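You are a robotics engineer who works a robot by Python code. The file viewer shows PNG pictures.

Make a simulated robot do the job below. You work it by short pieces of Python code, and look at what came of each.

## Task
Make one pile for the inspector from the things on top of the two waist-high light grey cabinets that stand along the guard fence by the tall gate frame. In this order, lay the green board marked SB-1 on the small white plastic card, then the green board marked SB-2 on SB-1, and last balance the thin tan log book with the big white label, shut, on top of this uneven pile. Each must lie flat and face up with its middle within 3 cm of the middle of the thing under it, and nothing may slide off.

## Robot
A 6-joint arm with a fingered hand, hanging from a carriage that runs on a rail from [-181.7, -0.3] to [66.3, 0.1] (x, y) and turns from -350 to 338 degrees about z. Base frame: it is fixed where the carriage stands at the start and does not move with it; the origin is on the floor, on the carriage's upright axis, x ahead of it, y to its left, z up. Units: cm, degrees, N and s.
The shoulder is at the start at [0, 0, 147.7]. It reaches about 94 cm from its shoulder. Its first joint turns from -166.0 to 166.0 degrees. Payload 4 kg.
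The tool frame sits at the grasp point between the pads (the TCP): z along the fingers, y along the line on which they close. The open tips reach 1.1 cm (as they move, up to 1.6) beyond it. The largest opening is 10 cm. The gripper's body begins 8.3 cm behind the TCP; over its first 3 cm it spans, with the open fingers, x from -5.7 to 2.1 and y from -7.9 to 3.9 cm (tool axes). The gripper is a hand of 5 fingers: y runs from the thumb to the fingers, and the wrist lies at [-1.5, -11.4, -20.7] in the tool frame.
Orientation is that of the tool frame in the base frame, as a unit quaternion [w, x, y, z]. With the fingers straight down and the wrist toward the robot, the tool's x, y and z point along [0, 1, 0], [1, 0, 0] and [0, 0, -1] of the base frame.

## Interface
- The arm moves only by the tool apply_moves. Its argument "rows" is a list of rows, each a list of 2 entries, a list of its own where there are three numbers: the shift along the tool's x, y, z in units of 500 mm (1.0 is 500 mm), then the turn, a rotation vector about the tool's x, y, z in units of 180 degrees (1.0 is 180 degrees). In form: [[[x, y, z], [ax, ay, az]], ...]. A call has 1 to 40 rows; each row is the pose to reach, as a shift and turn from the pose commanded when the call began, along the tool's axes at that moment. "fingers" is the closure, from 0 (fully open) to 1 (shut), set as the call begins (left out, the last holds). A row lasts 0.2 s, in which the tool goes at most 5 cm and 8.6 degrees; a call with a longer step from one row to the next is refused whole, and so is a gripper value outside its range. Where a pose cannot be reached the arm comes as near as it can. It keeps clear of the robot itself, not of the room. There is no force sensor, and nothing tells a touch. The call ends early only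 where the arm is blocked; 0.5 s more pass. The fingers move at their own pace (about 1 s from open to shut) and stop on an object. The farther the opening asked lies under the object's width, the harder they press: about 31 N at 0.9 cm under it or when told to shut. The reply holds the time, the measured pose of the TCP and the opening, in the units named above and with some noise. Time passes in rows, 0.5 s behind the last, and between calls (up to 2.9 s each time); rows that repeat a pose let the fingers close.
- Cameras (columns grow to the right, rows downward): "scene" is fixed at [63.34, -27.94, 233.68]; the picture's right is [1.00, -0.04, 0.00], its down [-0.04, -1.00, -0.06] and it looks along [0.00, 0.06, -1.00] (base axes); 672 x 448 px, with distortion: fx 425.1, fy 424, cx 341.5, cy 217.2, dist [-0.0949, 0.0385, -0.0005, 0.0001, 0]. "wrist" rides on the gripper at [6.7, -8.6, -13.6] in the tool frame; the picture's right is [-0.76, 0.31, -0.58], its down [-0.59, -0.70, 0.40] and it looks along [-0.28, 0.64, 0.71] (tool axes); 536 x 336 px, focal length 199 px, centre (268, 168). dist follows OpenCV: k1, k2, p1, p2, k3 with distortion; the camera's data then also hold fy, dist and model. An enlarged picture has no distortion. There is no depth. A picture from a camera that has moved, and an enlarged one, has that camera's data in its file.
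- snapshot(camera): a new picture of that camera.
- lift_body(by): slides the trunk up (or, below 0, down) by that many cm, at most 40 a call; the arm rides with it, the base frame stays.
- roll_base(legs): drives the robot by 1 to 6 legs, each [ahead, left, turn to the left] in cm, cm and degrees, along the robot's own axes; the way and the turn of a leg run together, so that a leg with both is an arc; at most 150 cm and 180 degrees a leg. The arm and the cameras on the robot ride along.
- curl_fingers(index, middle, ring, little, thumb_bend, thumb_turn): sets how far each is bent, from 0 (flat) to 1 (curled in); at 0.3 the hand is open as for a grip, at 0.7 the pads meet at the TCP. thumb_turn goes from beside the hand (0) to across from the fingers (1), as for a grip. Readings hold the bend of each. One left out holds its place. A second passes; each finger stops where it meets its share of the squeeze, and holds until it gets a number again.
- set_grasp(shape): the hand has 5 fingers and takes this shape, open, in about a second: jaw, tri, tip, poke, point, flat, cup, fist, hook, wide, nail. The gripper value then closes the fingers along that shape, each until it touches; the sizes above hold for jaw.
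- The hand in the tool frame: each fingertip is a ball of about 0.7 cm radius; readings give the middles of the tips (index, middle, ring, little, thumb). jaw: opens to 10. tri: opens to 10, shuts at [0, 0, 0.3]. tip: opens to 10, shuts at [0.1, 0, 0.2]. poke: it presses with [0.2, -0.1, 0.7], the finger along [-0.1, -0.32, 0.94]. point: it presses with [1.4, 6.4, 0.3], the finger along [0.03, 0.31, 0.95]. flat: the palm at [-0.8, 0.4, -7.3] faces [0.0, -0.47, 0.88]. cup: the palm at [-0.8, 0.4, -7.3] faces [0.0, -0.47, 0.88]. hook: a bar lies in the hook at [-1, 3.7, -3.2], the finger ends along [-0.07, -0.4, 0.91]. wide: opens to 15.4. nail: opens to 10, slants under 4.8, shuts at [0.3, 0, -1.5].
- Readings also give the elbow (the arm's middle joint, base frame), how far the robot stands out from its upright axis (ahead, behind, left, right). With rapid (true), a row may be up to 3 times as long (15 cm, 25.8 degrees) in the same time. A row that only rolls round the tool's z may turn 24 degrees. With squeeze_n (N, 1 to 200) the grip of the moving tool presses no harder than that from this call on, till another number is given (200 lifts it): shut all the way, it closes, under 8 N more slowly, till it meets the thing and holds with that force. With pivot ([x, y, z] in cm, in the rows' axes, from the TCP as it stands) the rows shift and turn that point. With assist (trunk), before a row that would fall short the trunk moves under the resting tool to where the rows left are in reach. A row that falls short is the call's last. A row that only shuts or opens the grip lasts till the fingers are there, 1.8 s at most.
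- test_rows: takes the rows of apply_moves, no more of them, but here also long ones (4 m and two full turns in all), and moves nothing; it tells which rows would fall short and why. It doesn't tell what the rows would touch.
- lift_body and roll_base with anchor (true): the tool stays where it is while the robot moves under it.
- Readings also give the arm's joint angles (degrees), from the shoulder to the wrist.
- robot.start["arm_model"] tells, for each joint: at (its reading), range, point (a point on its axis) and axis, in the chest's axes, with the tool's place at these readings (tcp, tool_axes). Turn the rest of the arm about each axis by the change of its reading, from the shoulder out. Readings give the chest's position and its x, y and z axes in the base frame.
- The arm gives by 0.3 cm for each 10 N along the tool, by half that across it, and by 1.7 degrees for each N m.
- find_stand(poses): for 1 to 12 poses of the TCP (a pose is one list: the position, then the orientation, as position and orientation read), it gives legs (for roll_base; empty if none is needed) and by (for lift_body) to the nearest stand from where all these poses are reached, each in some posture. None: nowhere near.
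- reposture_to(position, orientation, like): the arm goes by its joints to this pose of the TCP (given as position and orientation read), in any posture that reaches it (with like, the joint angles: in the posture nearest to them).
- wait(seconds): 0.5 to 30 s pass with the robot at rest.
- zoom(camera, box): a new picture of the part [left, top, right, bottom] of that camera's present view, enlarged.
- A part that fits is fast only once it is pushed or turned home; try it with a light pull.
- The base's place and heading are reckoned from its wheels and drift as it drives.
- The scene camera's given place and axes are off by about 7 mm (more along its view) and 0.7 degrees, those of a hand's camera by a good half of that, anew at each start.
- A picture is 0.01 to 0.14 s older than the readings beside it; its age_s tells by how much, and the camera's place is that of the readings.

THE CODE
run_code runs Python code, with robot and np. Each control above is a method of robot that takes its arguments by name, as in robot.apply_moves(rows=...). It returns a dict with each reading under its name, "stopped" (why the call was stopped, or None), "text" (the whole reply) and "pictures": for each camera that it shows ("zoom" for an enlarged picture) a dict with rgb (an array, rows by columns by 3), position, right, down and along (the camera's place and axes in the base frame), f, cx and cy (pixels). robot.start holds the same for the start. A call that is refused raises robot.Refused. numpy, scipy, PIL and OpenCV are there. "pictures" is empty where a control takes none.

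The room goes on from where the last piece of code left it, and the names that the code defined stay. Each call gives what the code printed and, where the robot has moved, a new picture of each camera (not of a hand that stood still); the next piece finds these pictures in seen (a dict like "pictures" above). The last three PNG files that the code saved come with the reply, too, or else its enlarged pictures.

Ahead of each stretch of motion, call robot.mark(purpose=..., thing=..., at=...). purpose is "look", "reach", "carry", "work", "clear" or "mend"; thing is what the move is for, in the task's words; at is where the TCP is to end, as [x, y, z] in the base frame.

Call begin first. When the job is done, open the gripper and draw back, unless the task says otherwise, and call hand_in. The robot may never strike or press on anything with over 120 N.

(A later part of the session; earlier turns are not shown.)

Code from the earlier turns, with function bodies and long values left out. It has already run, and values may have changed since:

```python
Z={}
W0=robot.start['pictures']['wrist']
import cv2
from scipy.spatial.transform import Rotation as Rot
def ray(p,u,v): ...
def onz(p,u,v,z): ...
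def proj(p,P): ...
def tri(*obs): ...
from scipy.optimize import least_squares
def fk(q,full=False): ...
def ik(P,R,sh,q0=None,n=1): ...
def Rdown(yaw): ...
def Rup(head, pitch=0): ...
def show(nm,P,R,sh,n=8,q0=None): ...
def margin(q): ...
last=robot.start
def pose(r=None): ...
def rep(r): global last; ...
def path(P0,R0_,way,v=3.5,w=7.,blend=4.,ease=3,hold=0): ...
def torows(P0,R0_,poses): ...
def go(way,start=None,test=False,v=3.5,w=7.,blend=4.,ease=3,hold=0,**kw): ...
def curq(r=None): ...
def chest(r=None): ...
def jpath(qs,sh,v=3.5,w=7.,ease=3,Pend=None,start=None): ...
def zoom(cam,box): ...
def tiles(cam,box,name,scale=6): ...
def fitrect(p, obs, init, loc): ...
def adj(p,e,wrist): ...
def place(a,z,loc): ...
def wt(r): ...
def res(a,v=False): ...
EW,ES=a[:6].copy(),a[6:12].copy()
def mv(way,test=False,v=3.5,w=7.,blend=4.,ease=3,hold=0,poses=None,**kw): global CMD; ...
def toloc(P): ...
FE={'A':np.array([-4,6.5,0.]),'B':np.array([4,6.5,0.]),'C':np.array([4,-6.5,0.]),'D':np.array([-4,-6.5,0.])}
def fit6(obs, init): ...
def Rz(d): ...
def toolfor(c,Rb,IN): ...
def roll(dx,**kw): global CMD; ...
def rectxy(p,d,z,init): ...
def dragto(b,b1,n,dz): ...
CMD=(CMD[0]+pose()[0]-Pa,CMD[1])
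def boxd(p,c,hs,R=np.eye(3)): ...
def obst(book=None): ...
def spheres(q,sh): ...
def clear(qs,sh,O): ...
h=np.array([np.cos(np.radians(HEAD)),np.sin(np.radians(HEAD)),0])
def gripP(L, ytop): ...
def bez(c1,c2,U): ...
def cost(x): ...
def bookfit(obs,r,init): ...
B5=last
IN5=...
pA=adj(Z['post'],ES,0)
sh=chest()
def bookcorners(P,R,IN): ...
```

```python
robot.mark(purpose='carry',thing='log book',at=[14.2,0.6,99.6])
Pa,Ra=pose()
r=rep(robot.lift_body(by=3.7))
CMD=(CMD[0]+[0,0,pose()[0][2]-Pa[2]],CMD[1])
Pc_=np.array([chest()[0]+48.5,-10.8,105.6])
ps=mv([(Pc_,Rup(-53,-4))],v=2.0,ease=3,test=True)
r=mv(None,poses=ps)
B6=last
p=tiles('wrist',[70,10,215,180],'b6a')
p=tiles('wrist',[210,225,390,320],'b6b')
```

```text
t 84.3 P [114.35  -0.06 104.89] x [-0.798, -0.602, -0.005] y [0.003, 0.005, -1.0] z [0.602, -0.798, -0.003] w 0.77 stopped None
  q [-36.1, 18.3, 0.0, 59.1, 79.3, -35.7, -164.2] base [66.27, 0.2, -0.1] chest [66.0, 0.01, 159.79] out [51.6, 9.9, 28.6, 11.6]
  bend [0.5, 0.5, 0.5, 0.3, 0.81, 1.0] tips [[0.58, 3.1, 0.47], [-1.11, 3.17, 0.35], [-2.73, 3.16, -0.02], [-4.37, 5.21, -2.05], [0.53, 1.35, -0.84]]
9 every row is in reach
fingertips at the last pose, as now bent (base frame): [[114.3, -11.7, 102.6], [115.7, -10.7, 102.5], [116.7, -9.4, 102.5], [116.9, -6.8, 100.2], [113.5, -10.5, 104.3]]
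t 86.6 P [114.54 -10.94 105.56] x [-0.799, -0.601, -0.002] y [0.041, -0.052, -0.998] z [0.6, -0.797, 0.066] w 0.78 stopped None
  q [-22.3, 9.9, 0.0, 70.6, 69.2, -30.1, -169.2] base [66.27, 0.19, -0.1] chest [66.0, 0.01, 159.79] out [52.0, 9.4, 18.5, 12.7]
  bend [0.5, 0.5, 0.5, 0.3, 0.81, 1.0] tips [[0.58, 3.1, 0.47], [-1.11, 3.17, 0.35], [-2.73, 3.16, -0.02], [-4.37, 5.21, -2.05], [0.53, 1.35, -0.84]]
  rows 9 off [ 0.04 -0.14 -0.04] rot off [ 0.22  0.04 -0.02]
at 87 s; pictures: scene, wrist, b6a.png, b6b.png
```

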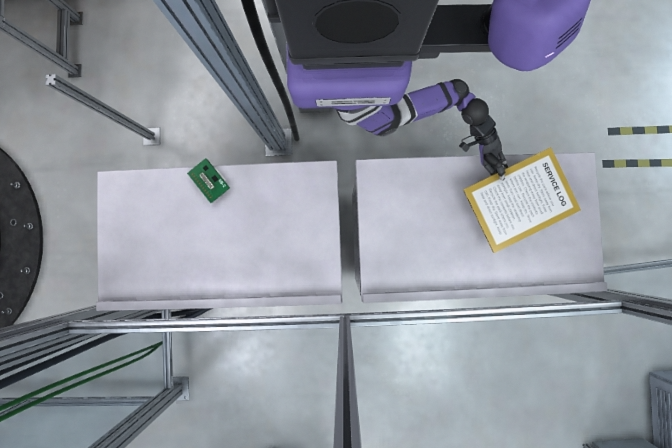

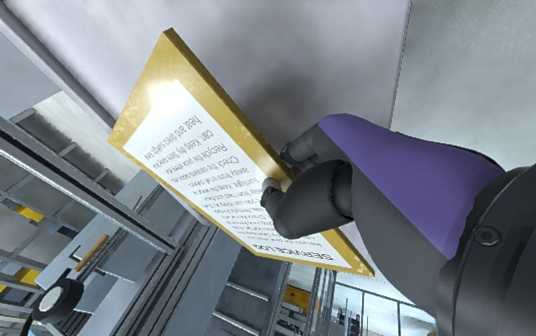

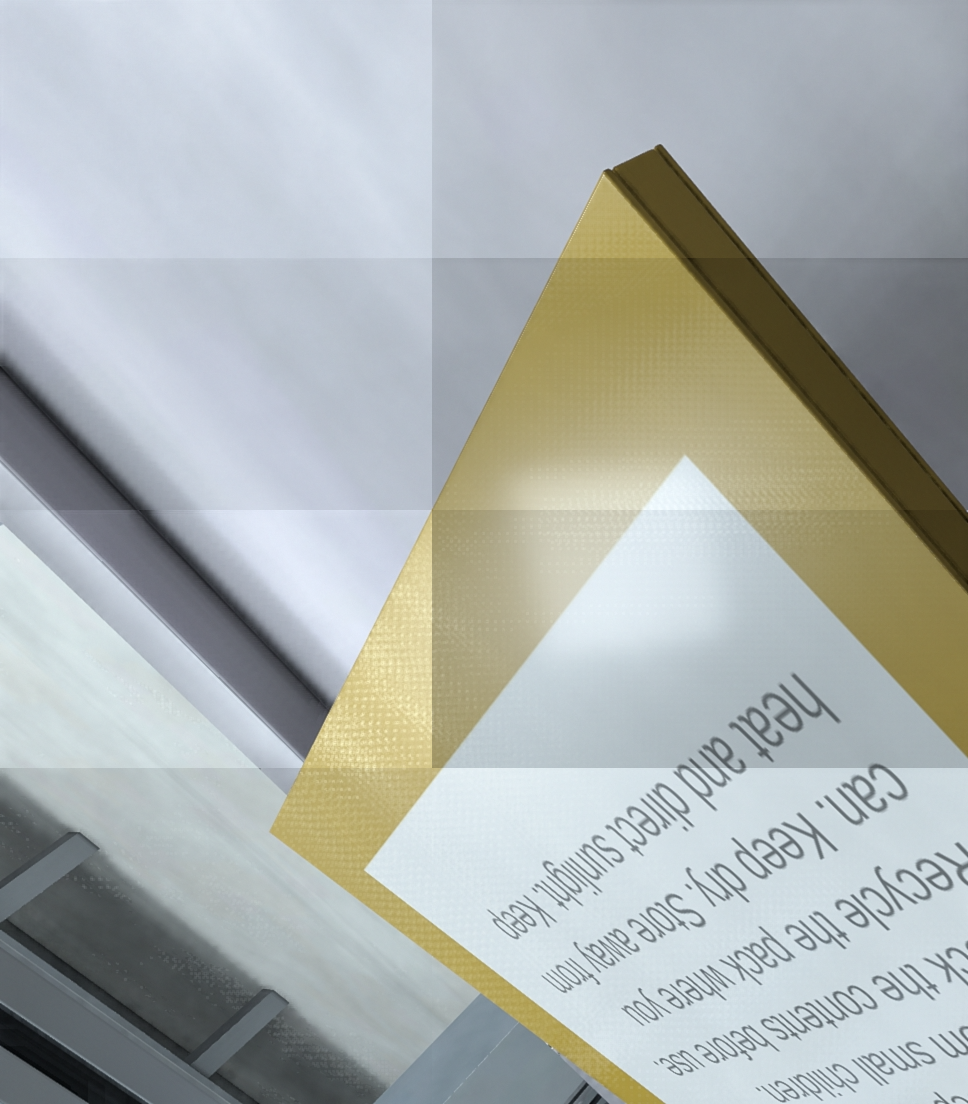

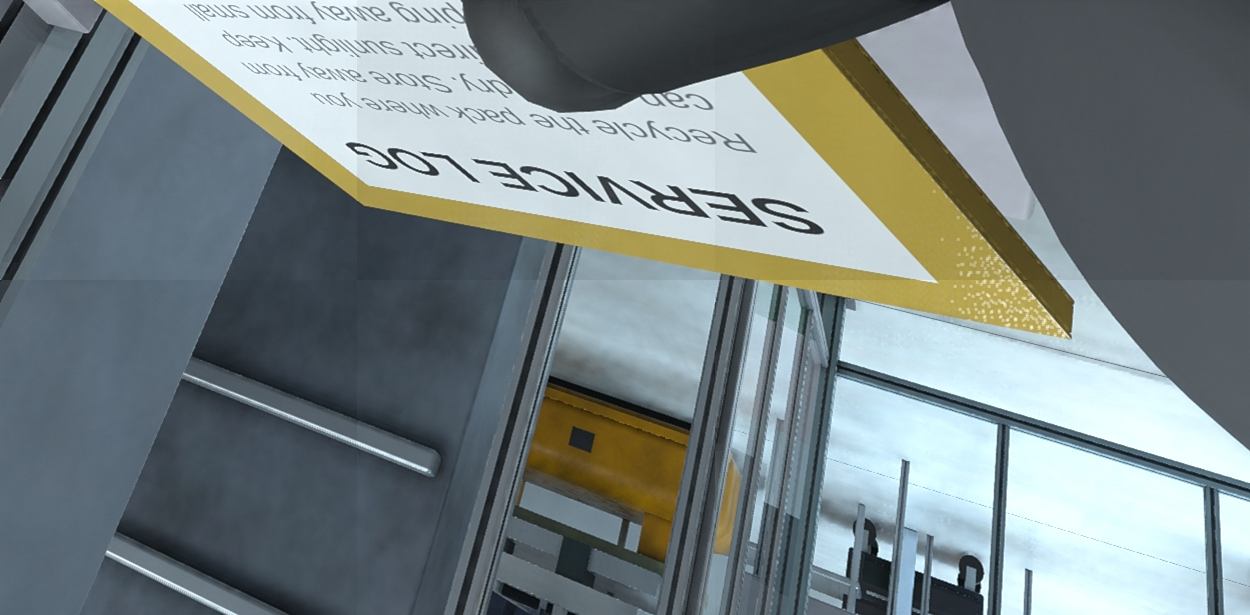

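```python
cb,Rbk,IN6=bookfit([('b6a',dict(bA=(606,169),bD=(270,831),lA=(685,455),lD=(364,870))),('b6b',dict(bB=(1071,338),bC=(363,205),lC=(368,186),lB=(938,282)))],B6,[120,-17,103,0.1,0,.4])
p2=adj(Z['post2'],ES,0);w0=adj(W0,EW,1)
line=np.array([(268,790),(225,680),(150,550),(80,450),(0,330)])/3.
for u in [(300,200),(280,150),(262,100),(247,50),(236,3)]:
    best=None
    for z in np.arange(20,135,.5):
        X=onz(p2,*u,z);q=proj(w0,X)[0]
        if (X-w0['position'])@w0['along']<2: continue
        d=min(np.linalg.norm(q-(a_+np.clip((q-a_)@(b_-a_)/((b_-a_)@(b_-a_)),0,1.5)*(b_-a_))) for a_,b_ in zip(line[:-1],line[1:]))
        if best is None or d<best[0]: best=(d,X)
    print(u,best)
```

```text
mid [120.29 -17.78 103.59] euler [ 2.01 -1.66 23.34] res [-0.1  0.1 -0.7  0.4  0.3 -0.2  0.4 -0.3  0.6 -0.4  1.8  0.6 -0.9 -0.8 -1.3  0.8]
corner z [103.52 104.43 103.65 102.75]
in tool [-0.47  2.56  8.78] droop 5.4 roll 2.0
tips in book [[-3.0, 7.73, -1.28], [-1.38, 8.24, -1.42], [0.1, 8.98, -1.5], [-3.24, 9.18, 0.34]]
(300, 200) (np.float64(0.3510815633659256), array([ 42.11,  27.6 , 100.5 ]))
(280, 150) (np.float64(0.32239898167201847), array([ 42.15,  27.87, 117.  ]))
(262, 100) (np.float64(222.21937322745424), array([ 37.89,  40.25, 107.5 ]))
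(247, 50) (np.float64(342.12980595480127), array([ 16.67, 100.99,  20.  ]))
(236, 3) (np.float64(458.66825171206256), array([ 14.11, 113.54,  20.  ]))
at 87 s; pictures: none, as the robot has not moved
```

```python
robot.mark(purpose='carry',thing='log book',at=[14.2,0.6,99.6])
roll(-96.5)
B7=last
p=tiles('wrist',[70,10,215,180],'b7a')
p=tiles('wrist',[210,225,390,320],'b7b')
p=tiles('scene',[140,120,290,260],'b7s',scale=4)
```

```text
t 91.7 P [ 17.84 -10.53 105.59] x [-0.792, -0.611, -0.003] y [0.045, -0.053, -0.998] z [0.609, -0.79, 0.07] w 0.82 stopped None
  q [-22.4, 9.9, 0.0, 70.6, 69.2, -30.1, -169.2] base [-30.7, 0.32, 0.3] chest [-30.75, -0.03, 159.79] out [52.0, 9.4, 18.5, 12.6]
  bend [0.5, 0.5, 0.5, 0.3, 0.81, 1.0] tips [[0.58, 3.27, 0.38], [-1.11, 3.17, 0.35], [-2.73, 3.16, -0.02], [-4.37, 5.21, -2.05], [0.53, 1.35, -0.84]]
at 92 s; pictures: scene, wrist, b7a.png, b7b.png, b7s.png
```

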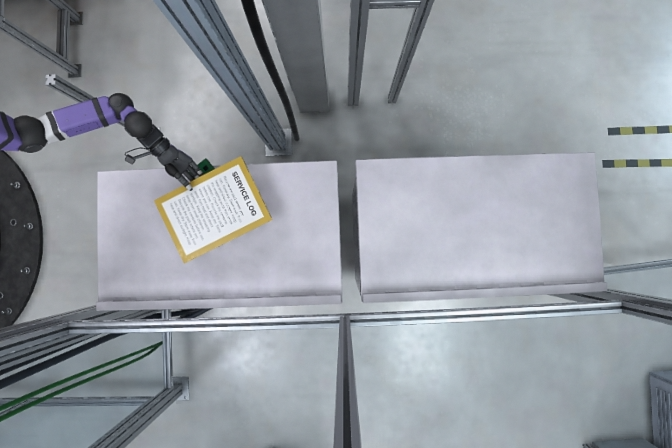

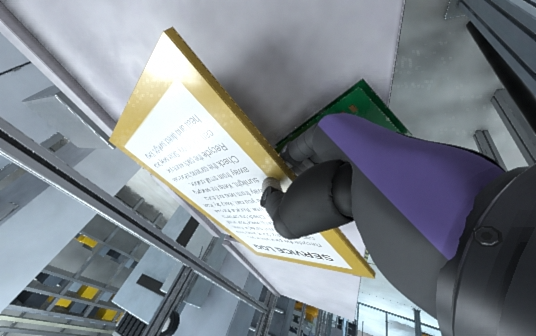

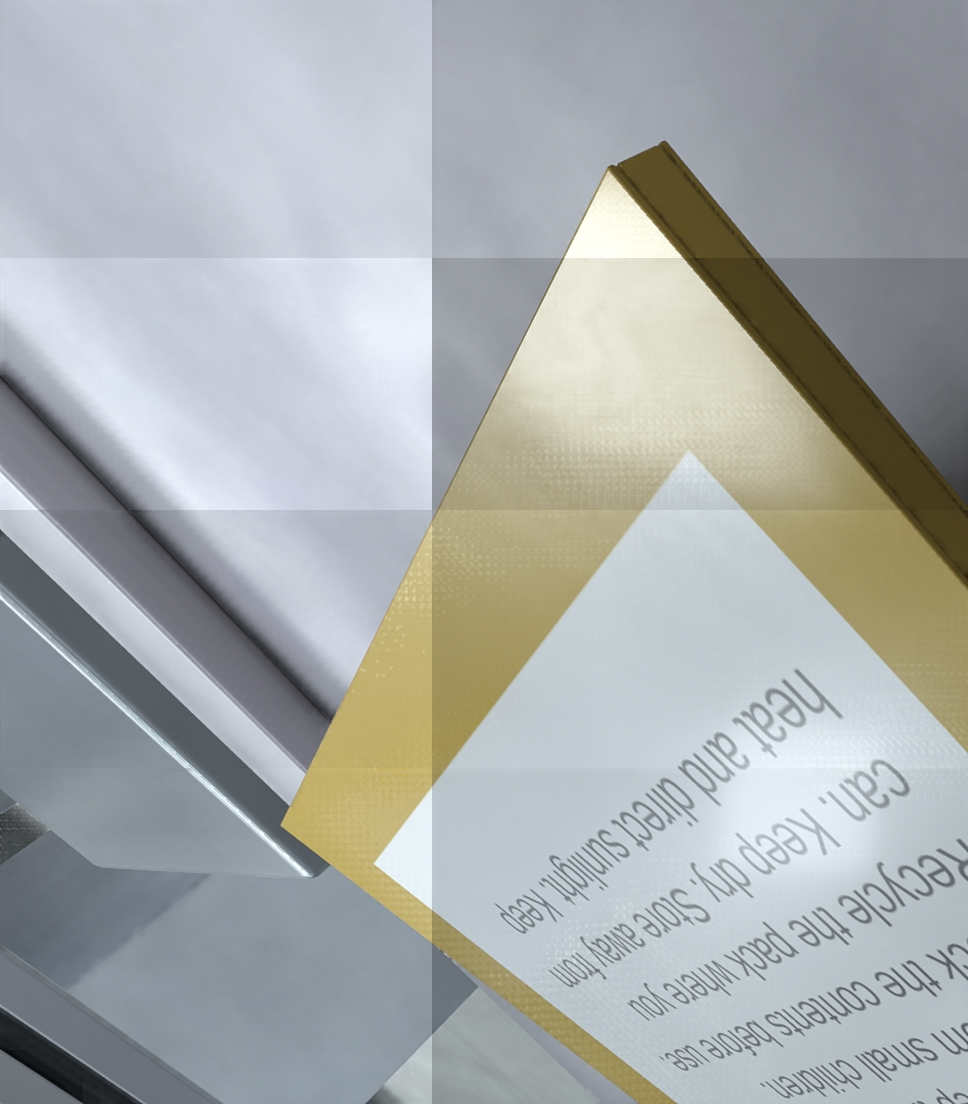

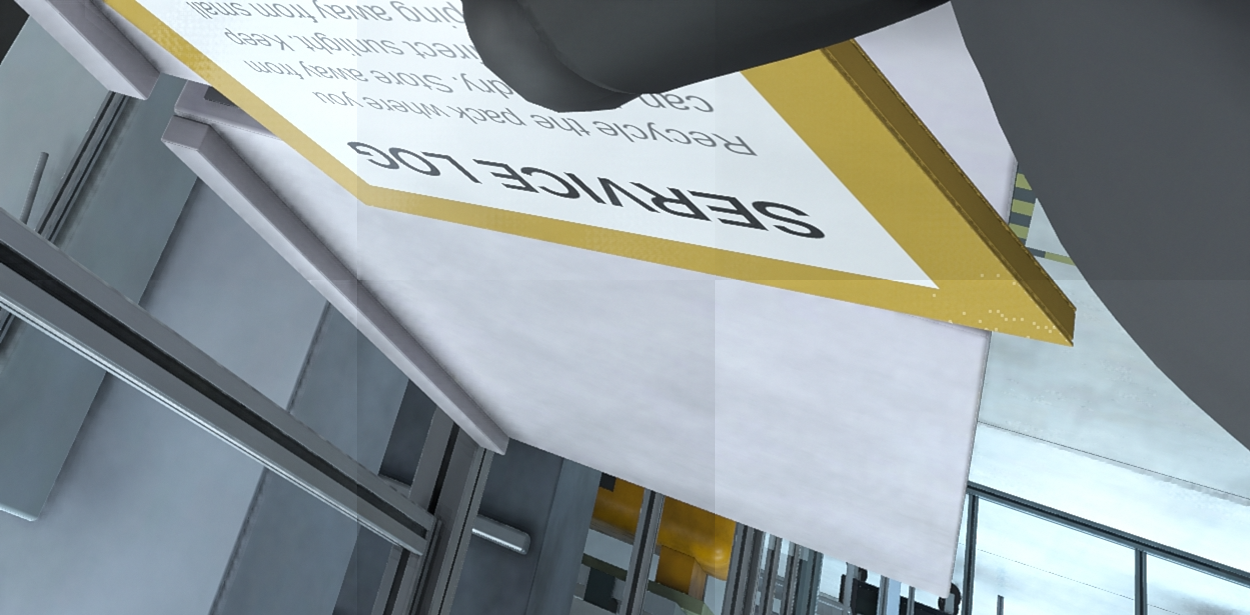

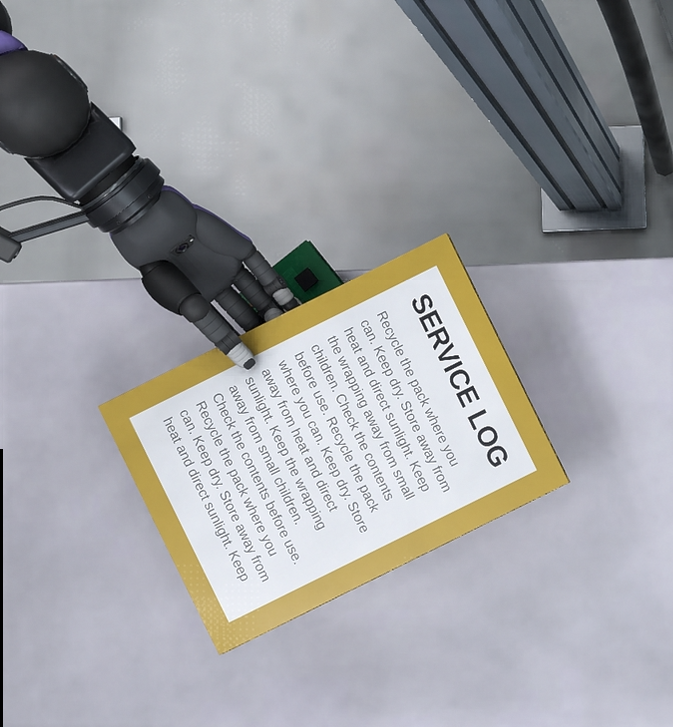

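```python
cb,Rbk,IN7=bookfit([('b7a',dict(bA=(610,166),bD=(280,824),lA=(689,450),lD=(373,863))),('b7b',dict(bB=(1073,345),bC=(367,204),lC=(372,185),lB=(939,289)))],B7,[23,-17,103,0.1,0,.4])
def scenebook(key,d,cb,Rbk):
    p=adj(Z[key],ES,0)
    def res(x): return (proj(p,np.array([FE[k] for k in d])@(Rz(x[2])@Rbk).T+[x[0],x[1],cb[2]])-np.array(list(d.values()))).ravel()
    o=least_squares(res,[cb[0],cb[1],0]);print('scene',o.x,o.fun.round(1));return o.x
xs=scenebook('b7s',dict(bA=(98,406),bB=(447,233),bC=(570,483),bD=(220,656),lA=(130,418),lB=(436,266),lC=(536,470),lD=(229,622)),cb,Rbk)
dS=np.array([cb[0]-xs[0],cb[1]-xs[1],0]);print('robot-scene',dS)
K=np.array([19.74,-7.18,0]);uu=Rz(37.25)@[0,1,0];vv=Rz(37.25)@[1,0,0]
# level the book by the smallest turn
nb=Rbk[:,2];ax=np.cross(nb,[0,0,1]);Rlev=Rot.from_rotvec(ax/np.linalg.norm(ax)*np.arccos(nb[2])).as_matrix()
P,R=pose(B7);Rt=Rz(-0.5)@Rlev@R
ct=K+dS+uu*0.4+[0,0,97.55+0.8]
Pt=ct-Rt@IN7[0];print('target',Pt,Rt.T.round(3).tolist())
sh=chest()
ps=path(*CMD,[(Pt+[0.5,-1.2,2.6],Rt),(Pt,Rt)],v=2.0,w=4,blend=1.3,ease=2.5)
qs=[];q=curq()
for p_,r_ in ps:
    e,q=ik(p_,r_,sh,q0=q)[0];qs.append(q);print(p_,'%.2f'%e,q.round(0))
O=obst();O['boards']=([19.92,-7.0,95.2],[4,6.5,.9],Rz(37.25));O['conn']=([19.74,-7.18,96.3],[.7,3,.55],Rz(37.25))
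print(clear(qs,sh,O))
mv(None,poses=ps,test=True);
```

```text
mid [ 23.79 -17.43 103.38] euler [ 2.55 -2.   23.93] res [-0.2 -0.9  0.2  0.5  0.2  1.1  0.8  0.3  1.   0.2  0.2  0.3 -2.6 -1.  -0.4 -0.4]
corner z [103.33 104.42 103.44 102.34]
in tool [-0.49  2.84  8.92] droop 6.0 roll 2.4
tips in book [[-3.08, 7.95, -1.28], [-1.45, 8.39, -1.25], [0.04, 9.13, -1.34], [-3.29, 9.35, 0.5]]
scene [ 23.51 -17.42   0.31] [-2.   0.2 -0.1 -1.1 -0.  -1.1 -1.5 -0.3 -1.9  0.8  2.8 -1.1  3.   1.1 -0.4  1.5]
robot-scene [ 0.28 -0.01  0.  ]
target [ 13.92   0.19 100.26] [[-0.797, -0.603, 0.041], [0.03, -0.108, -0.994], [0.603, -0.791, 0.104]]
[ 17.62  -9.9  105.49] 0.00 [ -24.   10.   70.   70.  -30. -169.]
[ 17.2   -8.72 105.14] 0.00 [ -26.   10.   68.   72.  -30. -168.]
[ 16.57  -6.99 104.62] 0.00 [ -29.   11.   65.   74.  -29. -166.]
[ 15.95  -5.25 104.11] 0.00 [ -32.   12.   62.   77.  -29. -164.]
[ 15.32  -3.51 103.6 ] 0.00 [ -35.   14.   58.   78.  -29. -161.]
[ 14.7   -1.79 103.06] 0.00 [ -38.   16.   54.   80.  -30. -159.]
[ 14.23  -0.57 101.9 ] 0.00 [ -40.   17.   48.   80.  -30. -154.]
[ 14.01  -0.03 100.74] 0.00 [ -41.   19.   42.   78.  -29. -150.]
[ 13.92   0.19 100.26] 0.00 [ -41.   20.   40.   77.  -29. -148.]
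{'cab2': (48.5, 0, 3), 'cab1': (2.1, 8, 0), 'postA': (17.2, 8, 11), 'cable': (28.6, 8, 8), 'grey': (43.0, 8, 14), 'frame': (67.4, 8, 8), 'short': (37.0, 8, 15), 'fence': (39.4, 0, 0), 'boards': (1.2, 4, 3), 'conn': (1.8, 2, 3)}
9 every row is in reach
fingertips at the last pose, as now bent (base frame): [[13.8, -0.9, 97.1], [15.2, 0.1, 97.1], [16.2, 1.4, 97.0], [16.4, 3.8, 94.6], [13.1, 0.3, 98.9]]
at 92 s; pictures: scene, wrist
```

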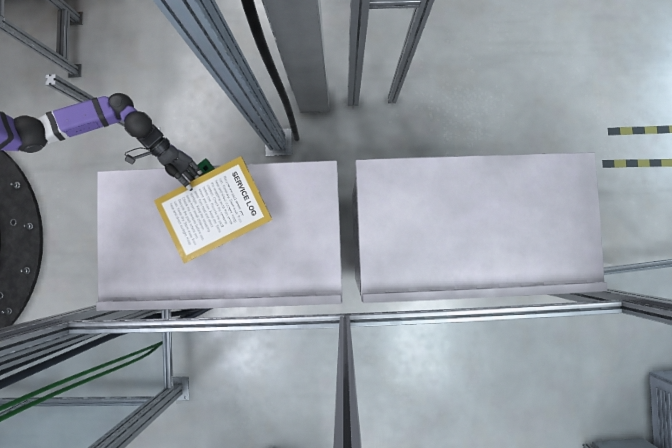

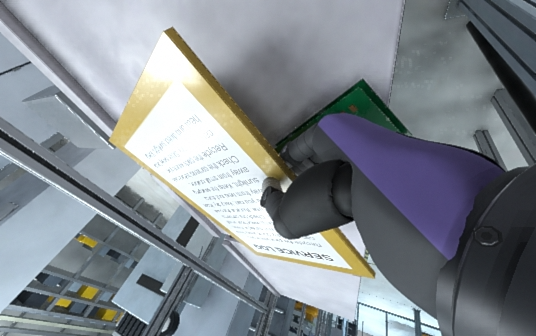

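```python
ps=path(*CMD,[(np.array([15.9,-4.2,105.0]),Rt),(Pt+[0.4,-0.7,2.4],Rt),(Pt,Rt)],v=2.0,w=4,blend=1.3,ease=2.5)
qs=[];q=curq()
for p_,r_ in ps:
    e,q=ik(p_,r_,sh,q0=q)[0];qs.append(q);print(p_,'%.2f'%e,q.round(0))
cl=clear(qs,sh,O);print(cl['boards'],cl['conn'],cl['cab1'])
t=robot.test_rows(rows=torows(*CMD,ps))['text'];print(t)
if t.startswith('every'):
    robot.mark(purpose='carry',thing='log book',at=(Pt-[0,0,.8]).tolist())
    r=mv(None,poses=ps)
    B8=last
    p=tiles('wrist',[70,10,215,180],'b8a')
    p=tiles('wrist',[210,225,390,320],'b8b')
    p=tiles('scene',[140,115,275,240],'b8s',scale=6)
```

```text
[ 17.64  -9.86 105.58] 0.00 [ -24.   10.   70.   71.  -30. -169.]
[ 17.24  -8.58 105.45] 0.00 [ -26.   11.   68.   73.  -30. -168.]
[ 16.67  -6.7  105.25] 0.00 [ -30.   12.   65.   76.  -29. -167.]
[ 16.09  -4.83 105.03] 0.00 [ -33.   13.   62.   79.  -29. -166.]
[ 15.45  -3.15 104.33] 0.00 [ -36.   15.   58.   80.  -29. -163.]
[ 14.77  -1.57 103.34] 0.00 [ -38.   16.   54.   81.  -30. -159.]
[ 14.23  -0.37 102.03] 0.00 [ -40.   18.   48.   80.  -30. -154.]
[ 14.     0.04 100.79] 0.00 [ -41.   19.   42.   78.  -29. -150.]
[ 13.92   0.19 100.26] 0.00 [ -41.   20.   40.   77.  -29. -148.]
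(1.5, 8, 1) (2.2, 0, 6) (2.1, 8, 0)
every row is in reach
fingertips at the last pose, as now bent (base frame): [[13.8, -0.9, 97.1], [15.2, 0.1, 97.1], [16.2, 1.4, 97.0], [16.4, 3.8, 94.6], [13.1, 0.3, 98.9]]
t 94.1 P [ 13.82   0.01 100.15] x [-0.796, -0.604, 0.041] y [0.03, -0.106, -0.994] z [0.605, -0.79, 0.103] w 0.83 stopped None
  q [-40.5, 19.5, 0.0, 40.3, 77.0, -29.0, -147.8] base [-30.72, 0.32, 0.3] chest [-30.78, -0.04, 159.79] out [48.1, 10.0, 29.5, 11.6]
  bend [0.49, 0.5, 0.5, 0.3, 0.81, 1.0] tips [[0.58, 3.27, 0.38], [-1.11, 3.17, 0.35], [-2.73, 3.16, -0.02], [-4.37, 5.21, -2.05], [0.53, 1.35, -0.84]]
  rows 9 off [-0.1  -0.18 -0.11] rot off [0.12 0.03 0.1 ]
at 94 s; pictures: scene, wrist, b8a.png, b8b.png, b8s.png
```

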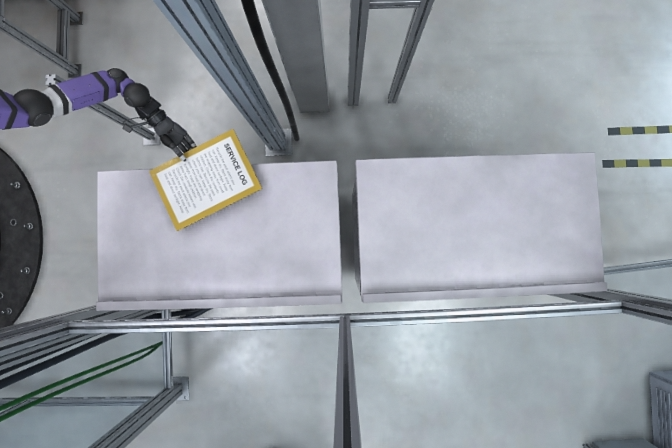

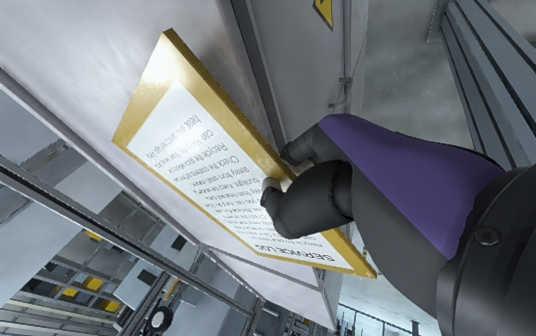

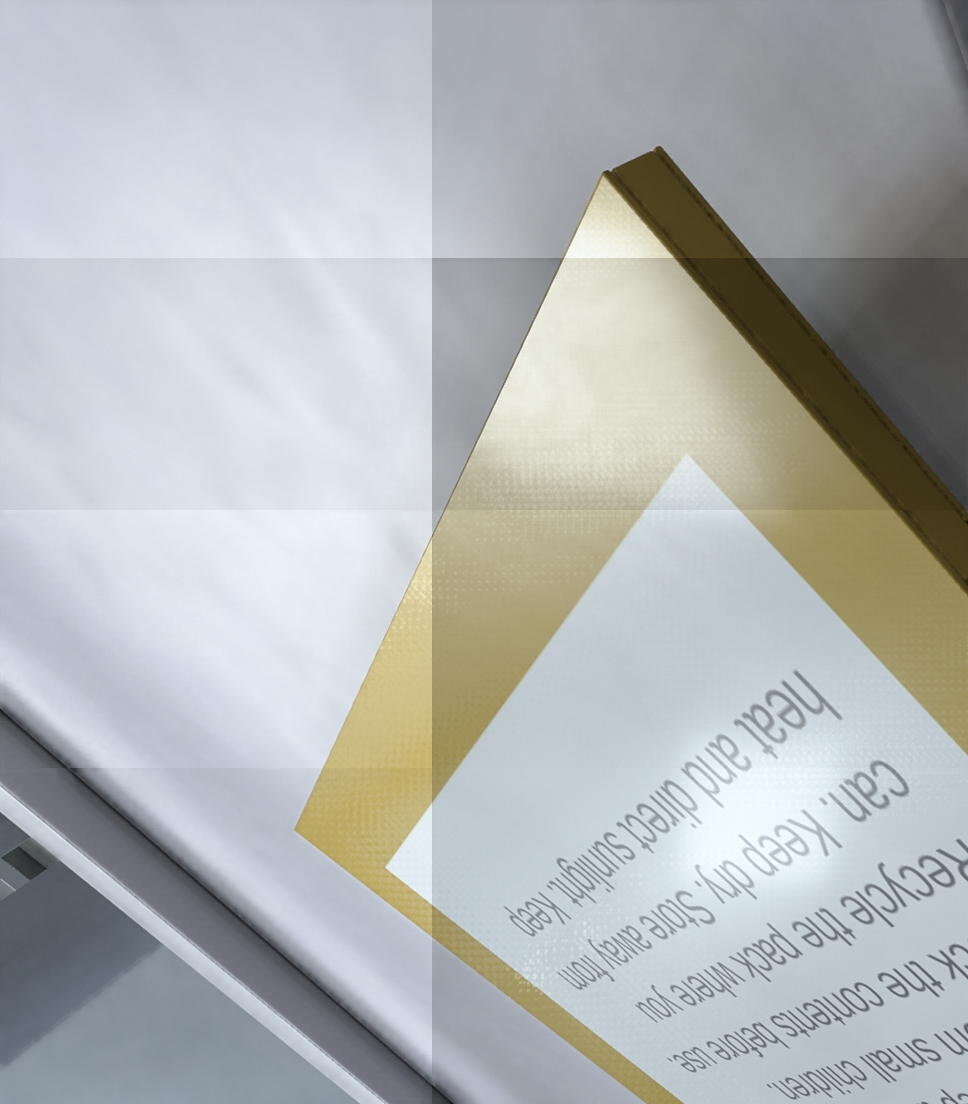

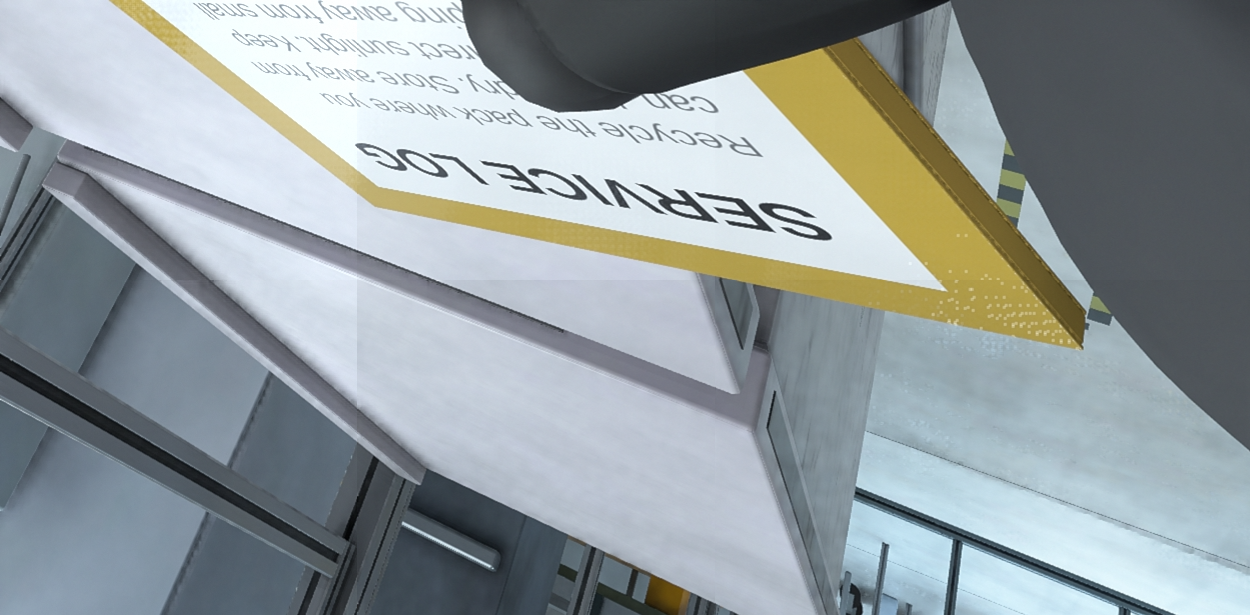

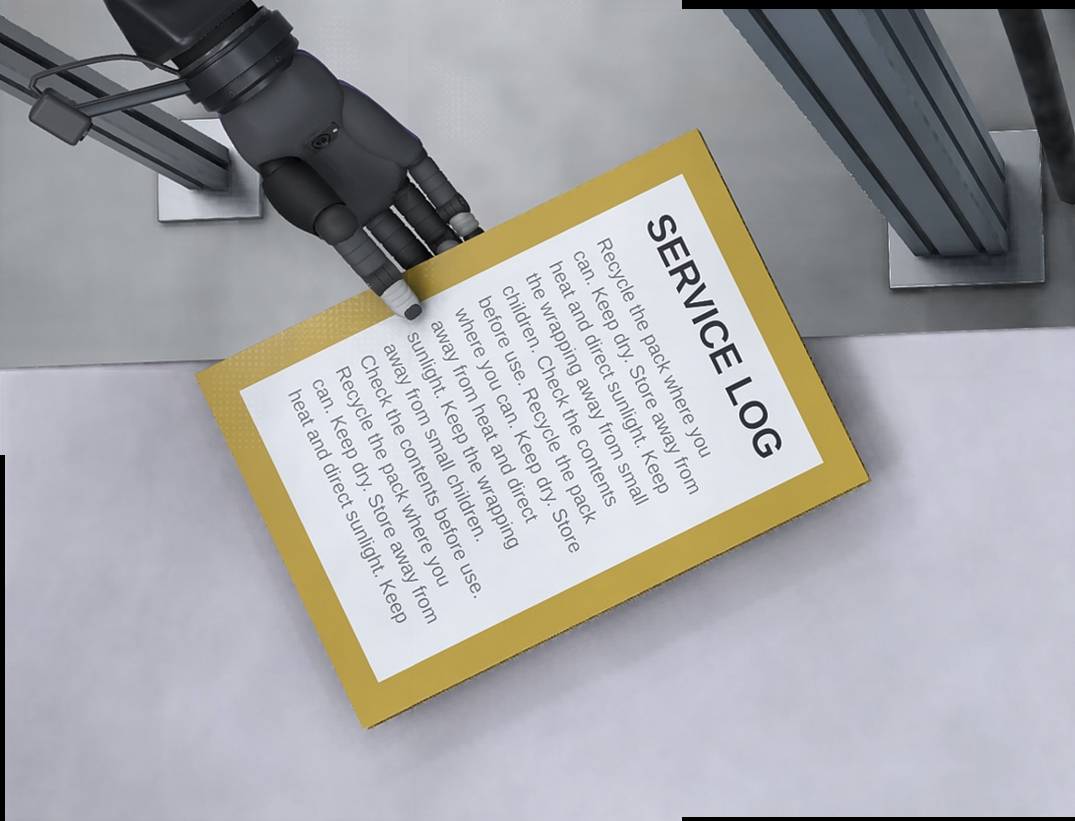

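```python
cb,Rbk,IN8=bookfit([('b8a',dict(bA=(604,171),bD=(294,829),lA=(687,454),lD=(385,867))),('b8b',dict(bB=(1082,348),bC=(376,206),lC=(381,186),lB=(947,291)))],B8,[20,-7,98,0,0,.4])
def subpix(key,pts):
    g=cv2.cvtColor(Z[key]['rgb'],cv2.COLOR_RGB2LAB)[:,:,2].astype(np.float32)
    c=np.array(pts,np.float32).reshape(-1,1,2);cv2.cornerSubPix(g,c,(9,9),(-1,-1),(3,50,.01));return c[:,0]
def middle(key,lab,cor,z):
    p=adj(Z[key],ES,0);out=[]
    for pts in (subpix(key,lab),cor):
        X=np.array([onz(p,*q,z) for q in pts]);m=X.mean(0);d=m-K
        print('mid',m,'across %.2f along %.2f'%(d@vv,d@uu),'sides',[round(float(np.linalg.norm(X[i]-X[(i+1)%4])),2) for i in range(4)]);out.append(m)
    return np.mean(out,0)
m=middle('b8s',[(239,390),(682,174),(823,462),(378,682)],[(195,376),(697,128),(869,479),(366,728)],cb[2])
# same measure of the label on the book as it lay on the cabinet
p=adj(Z['bkb'],ES,0)
for pts in (subpix('bkb',[(83,90),(444,76),(461,316),(97,331)]),[(57,65),(468,49),(488,342),(75,358)]):
    X=np.array([onz(p,*q,95.2) for q in pts]);print(X.mean(0),[round(float(np.linalg.norm(X[i]-X[(i+1)%4])),2) for i in range(4)])
```

```text
mid [19.93 -6.94 98.17] euler [ 0.51 -0.13 24.31] res [ 0.2  0.   0.   0.2 -0.4  0.2  0.7  0.1  1.7  0.1  0.1 -0.1 -3.1 -0.6 -0.2 -0.3]
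corner z [98.23 98.3  98.1  98.03]
in tool [-0.74  2.89  8.98] droop 6.4 roll 2.6
tips in book [[-3.24, 7.98, -1.27], [-1.6, 8.4, -1.25], [-0.11, 9.12, -1.35], [-3.43, 9.4, 0.5]]
mid [19.57 -6.97 98.17] across -0.00 along 0.27 sides [27.32, 18.11, 27.31, 18.1]
mid [19.65 -6.99 98.17] across 0.04 along 0.20 sides [31.01, 22.02, 30.84, 21.92]
[127.95 -34.01  95.2 ] [27.49, 18.18, 27.5, 18.14]
[128.03 -34.07  95.2 ] [31.24, 22.1, 31.12, 22.09]
at 94 s; pictures: none, as the robot has not moved
```

```python
P0,Rc0=CMD
ps=[(P0+[0,0,-d],Rc0) for d in (0.2,0.45,0.62,0.72)]
r=mv(None,poses=ps)
B9=last
p=tiles('wrist',[70,10,215,180],'b9a')
p=tiles('wrist',[210,225,390,320],'b9b')
p=tiles('scene',[140,115,275,240],'b9s',scale=6)
```

```text
t 95.1 P [13.93  0.05 99.64] x [-0.795, -0.605, 0.04] y [0.029, -0.105, -0.994] z [0.605, -0.79, 0.101] w 0.83 stopped None
  q [-40.6, 20.4, 0.0, 37.2, 75.9, -28.4, -145.4] base [-30.72, 0.32, 0.3] chest [-30.78, -0.04, 159.79] out [48.1, 10.0, 29.5, 11.6]
  bend [0.5, 0.5, 0.5, 0.3, 0.81, 1.0] tips [[0.58, 3.27, 0.38], [-1.11, 3.17, 0.35], [-2.73, 3.16, -0.02], [-4.37, 5.21, -2.05], [0.5, 1.31, -1.04]]
  rows 4 off [ 0.01 -0.14  0.1 ] rot off [0.19 0.06 0.13]
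at 95 s; pictures: scene, wrist, b9a.png, b9b.png, b9s.png
```

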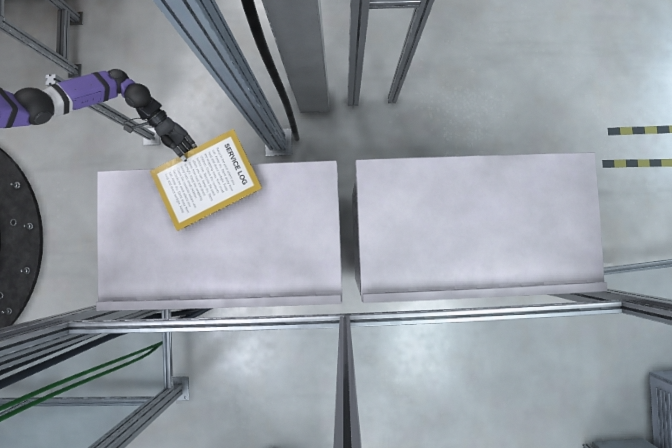

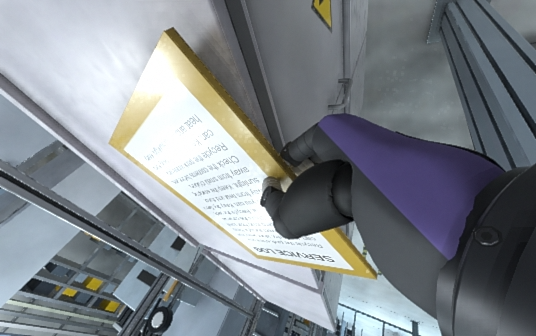

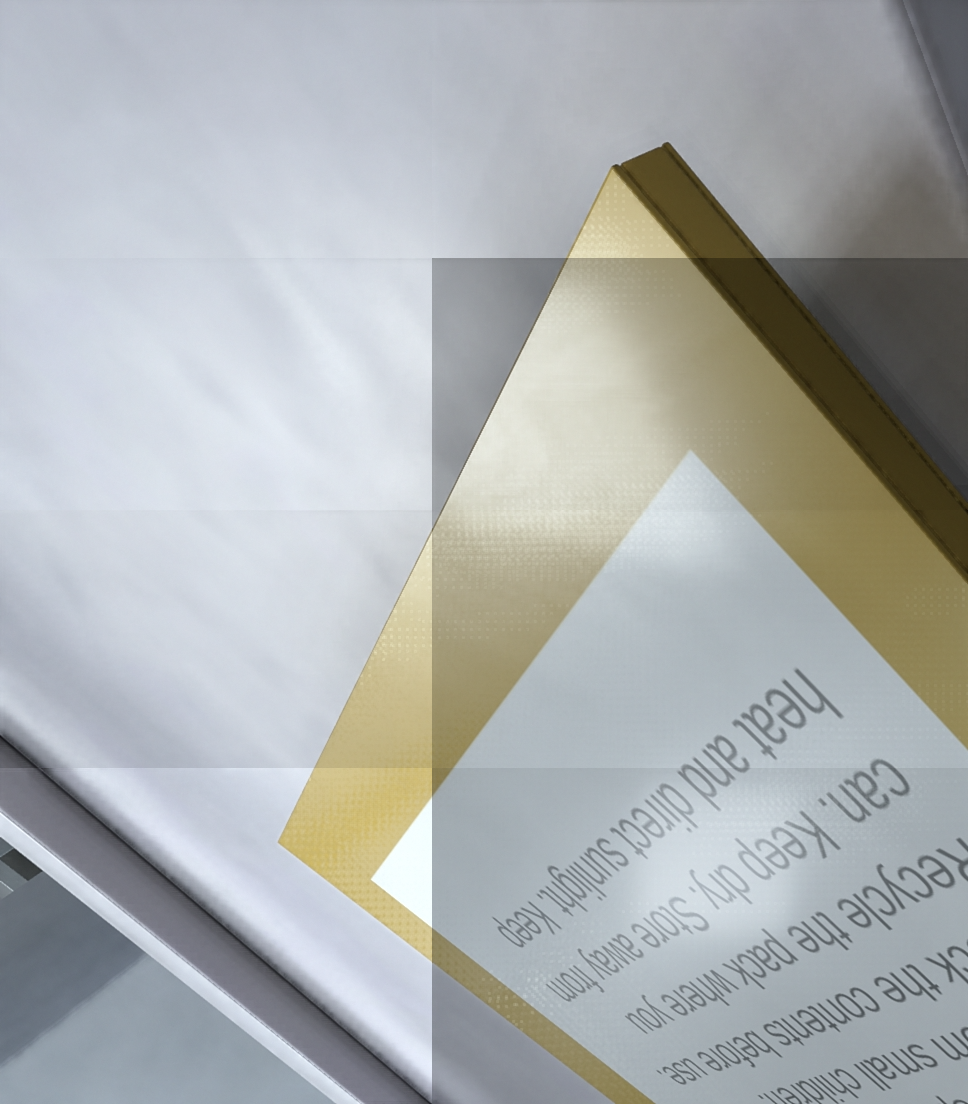

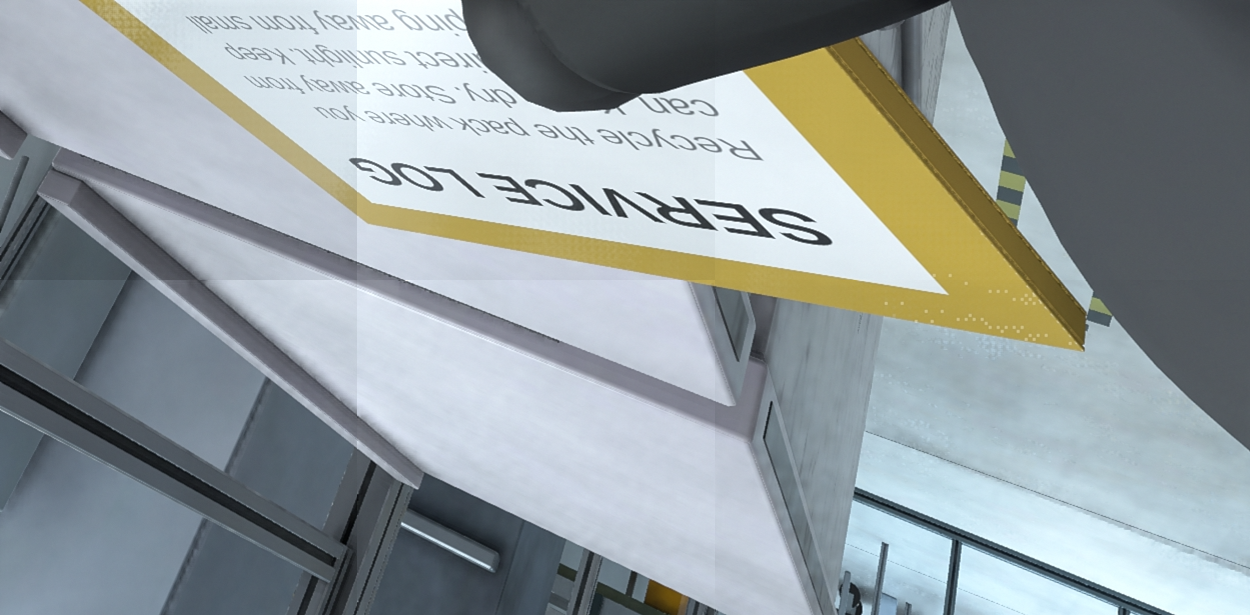

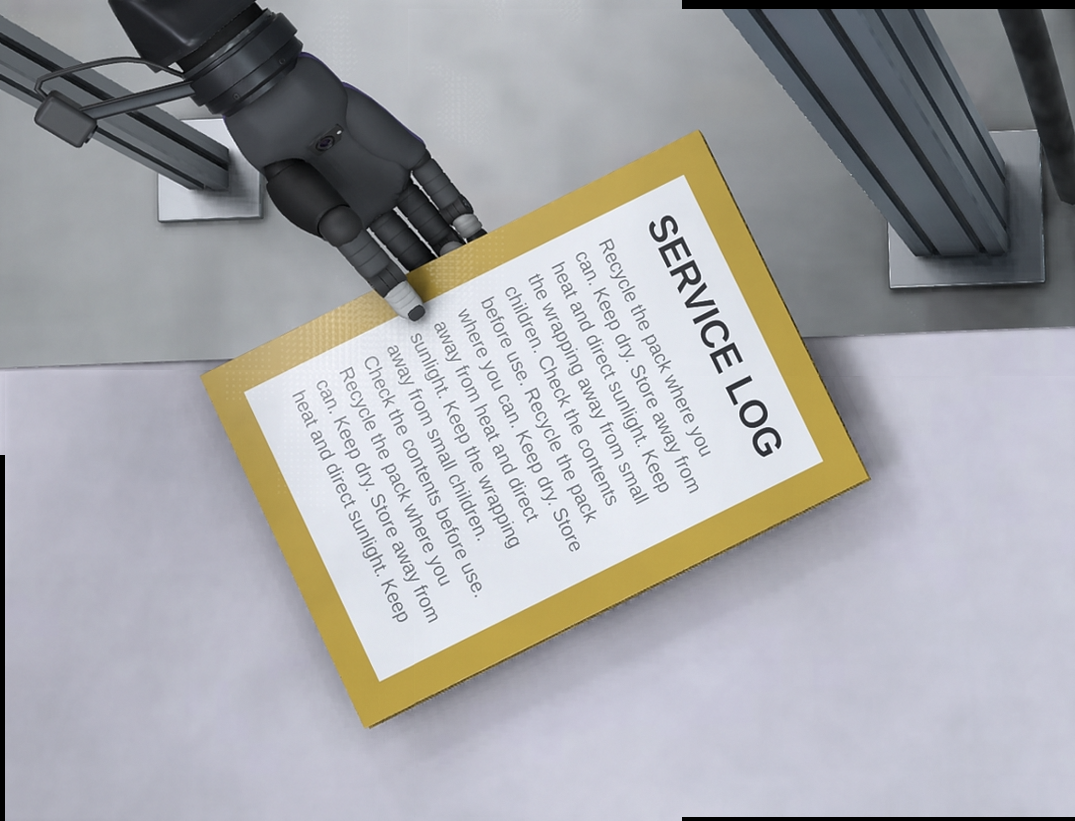

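```python
cb,Rbk,IN9=bookfit([('b9a',dict(bA=(614,165),bD=(278,843),lA=(690,449),lD=(371,880))),('b9b',dict(bB=(1084,351),bC=(366,224),lC=(371,204),lB=(949,294)))],B9,[20,-7,98,0,0,.4])
m=middle('b9s',[(244,392),(684,175),(823,461),(380,681)],[(200,377),(699,129),(869,478),(368,727)],cb[2])
```

```text
mid [19.76 -6.87 97.91] euler [-1.1  -0.57 24.46] res [-0.1 -0.4 -0.6 -0.4  0.4  0.6  0.  -0.2  0.6 -0.8  2.6  1.2 -0.2 -0.4 -2.1  0.8]
corner z [97.55 97.86 98.28 97.97]
in tool [-0.53  2.62  8.82] droop 4.6 roll 2.6
tips in book [[-2.99, 7.89, -1.28], [-1.35, 8.3, -1.26], [0.14, 9.02, -1.35], [-3.18, 9.46, 0.55]]
mid [19.59 -6.93 97.91] across 0.03 along 0.29 sides [27.22, 17.97, 27.3, 17.94]
mid [19.69 -6.96 97.91] across 0.10 along 0.21 sides [30.92, 21.91, 30.8, 21.79]
at 95 s; pictures: none, as the robot has not moved
```

```python
robot.mark(purpose='clear',thing='log book',at=(pose()[0]-h*9).tolist())
r=rep(robot.curl_fingers(index=0.51,middle=0.505,ring=0.47,thumb_bend=0.82))
B10=last
p=tiles('wrist',[70,10,215,180],'b10a')
p=tiles('wrist',[210,225,390,320],'b10b')
p=tiles('scene',[140,115,275,240],'b10s',scale=6)
```

```text
t 96.4 P [13.94  0.02 99.69] x [-0.794, -0.607, 0.042] y [0.031, -0.11, -0.993] z [0.607, -0.787, 0.106] w 0.95 stopped None
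  q [-40.6, 20.5, 0.0, 36.9, 76.0, -28.2, -145.2] base [-30.72, 0.32, 0.3] chest [-30.77, -0.04, 159.79] out [48.1, 10.0, 29.6, 11.6]
  bend [0.5, 0.51, 0.47, 0.3, 0.83, 1.0] tips [[0.58, 3.27, 0.38], [-1.05, 3.06, 0.34], [-2.83, 3.51, 0.04], [-4.37, 5.21, -2.05], [0.47, 1.23, -1.03]]
at 97 s; pictures: scene, wrist, b10a.png, b10b.png, b10s.png
```

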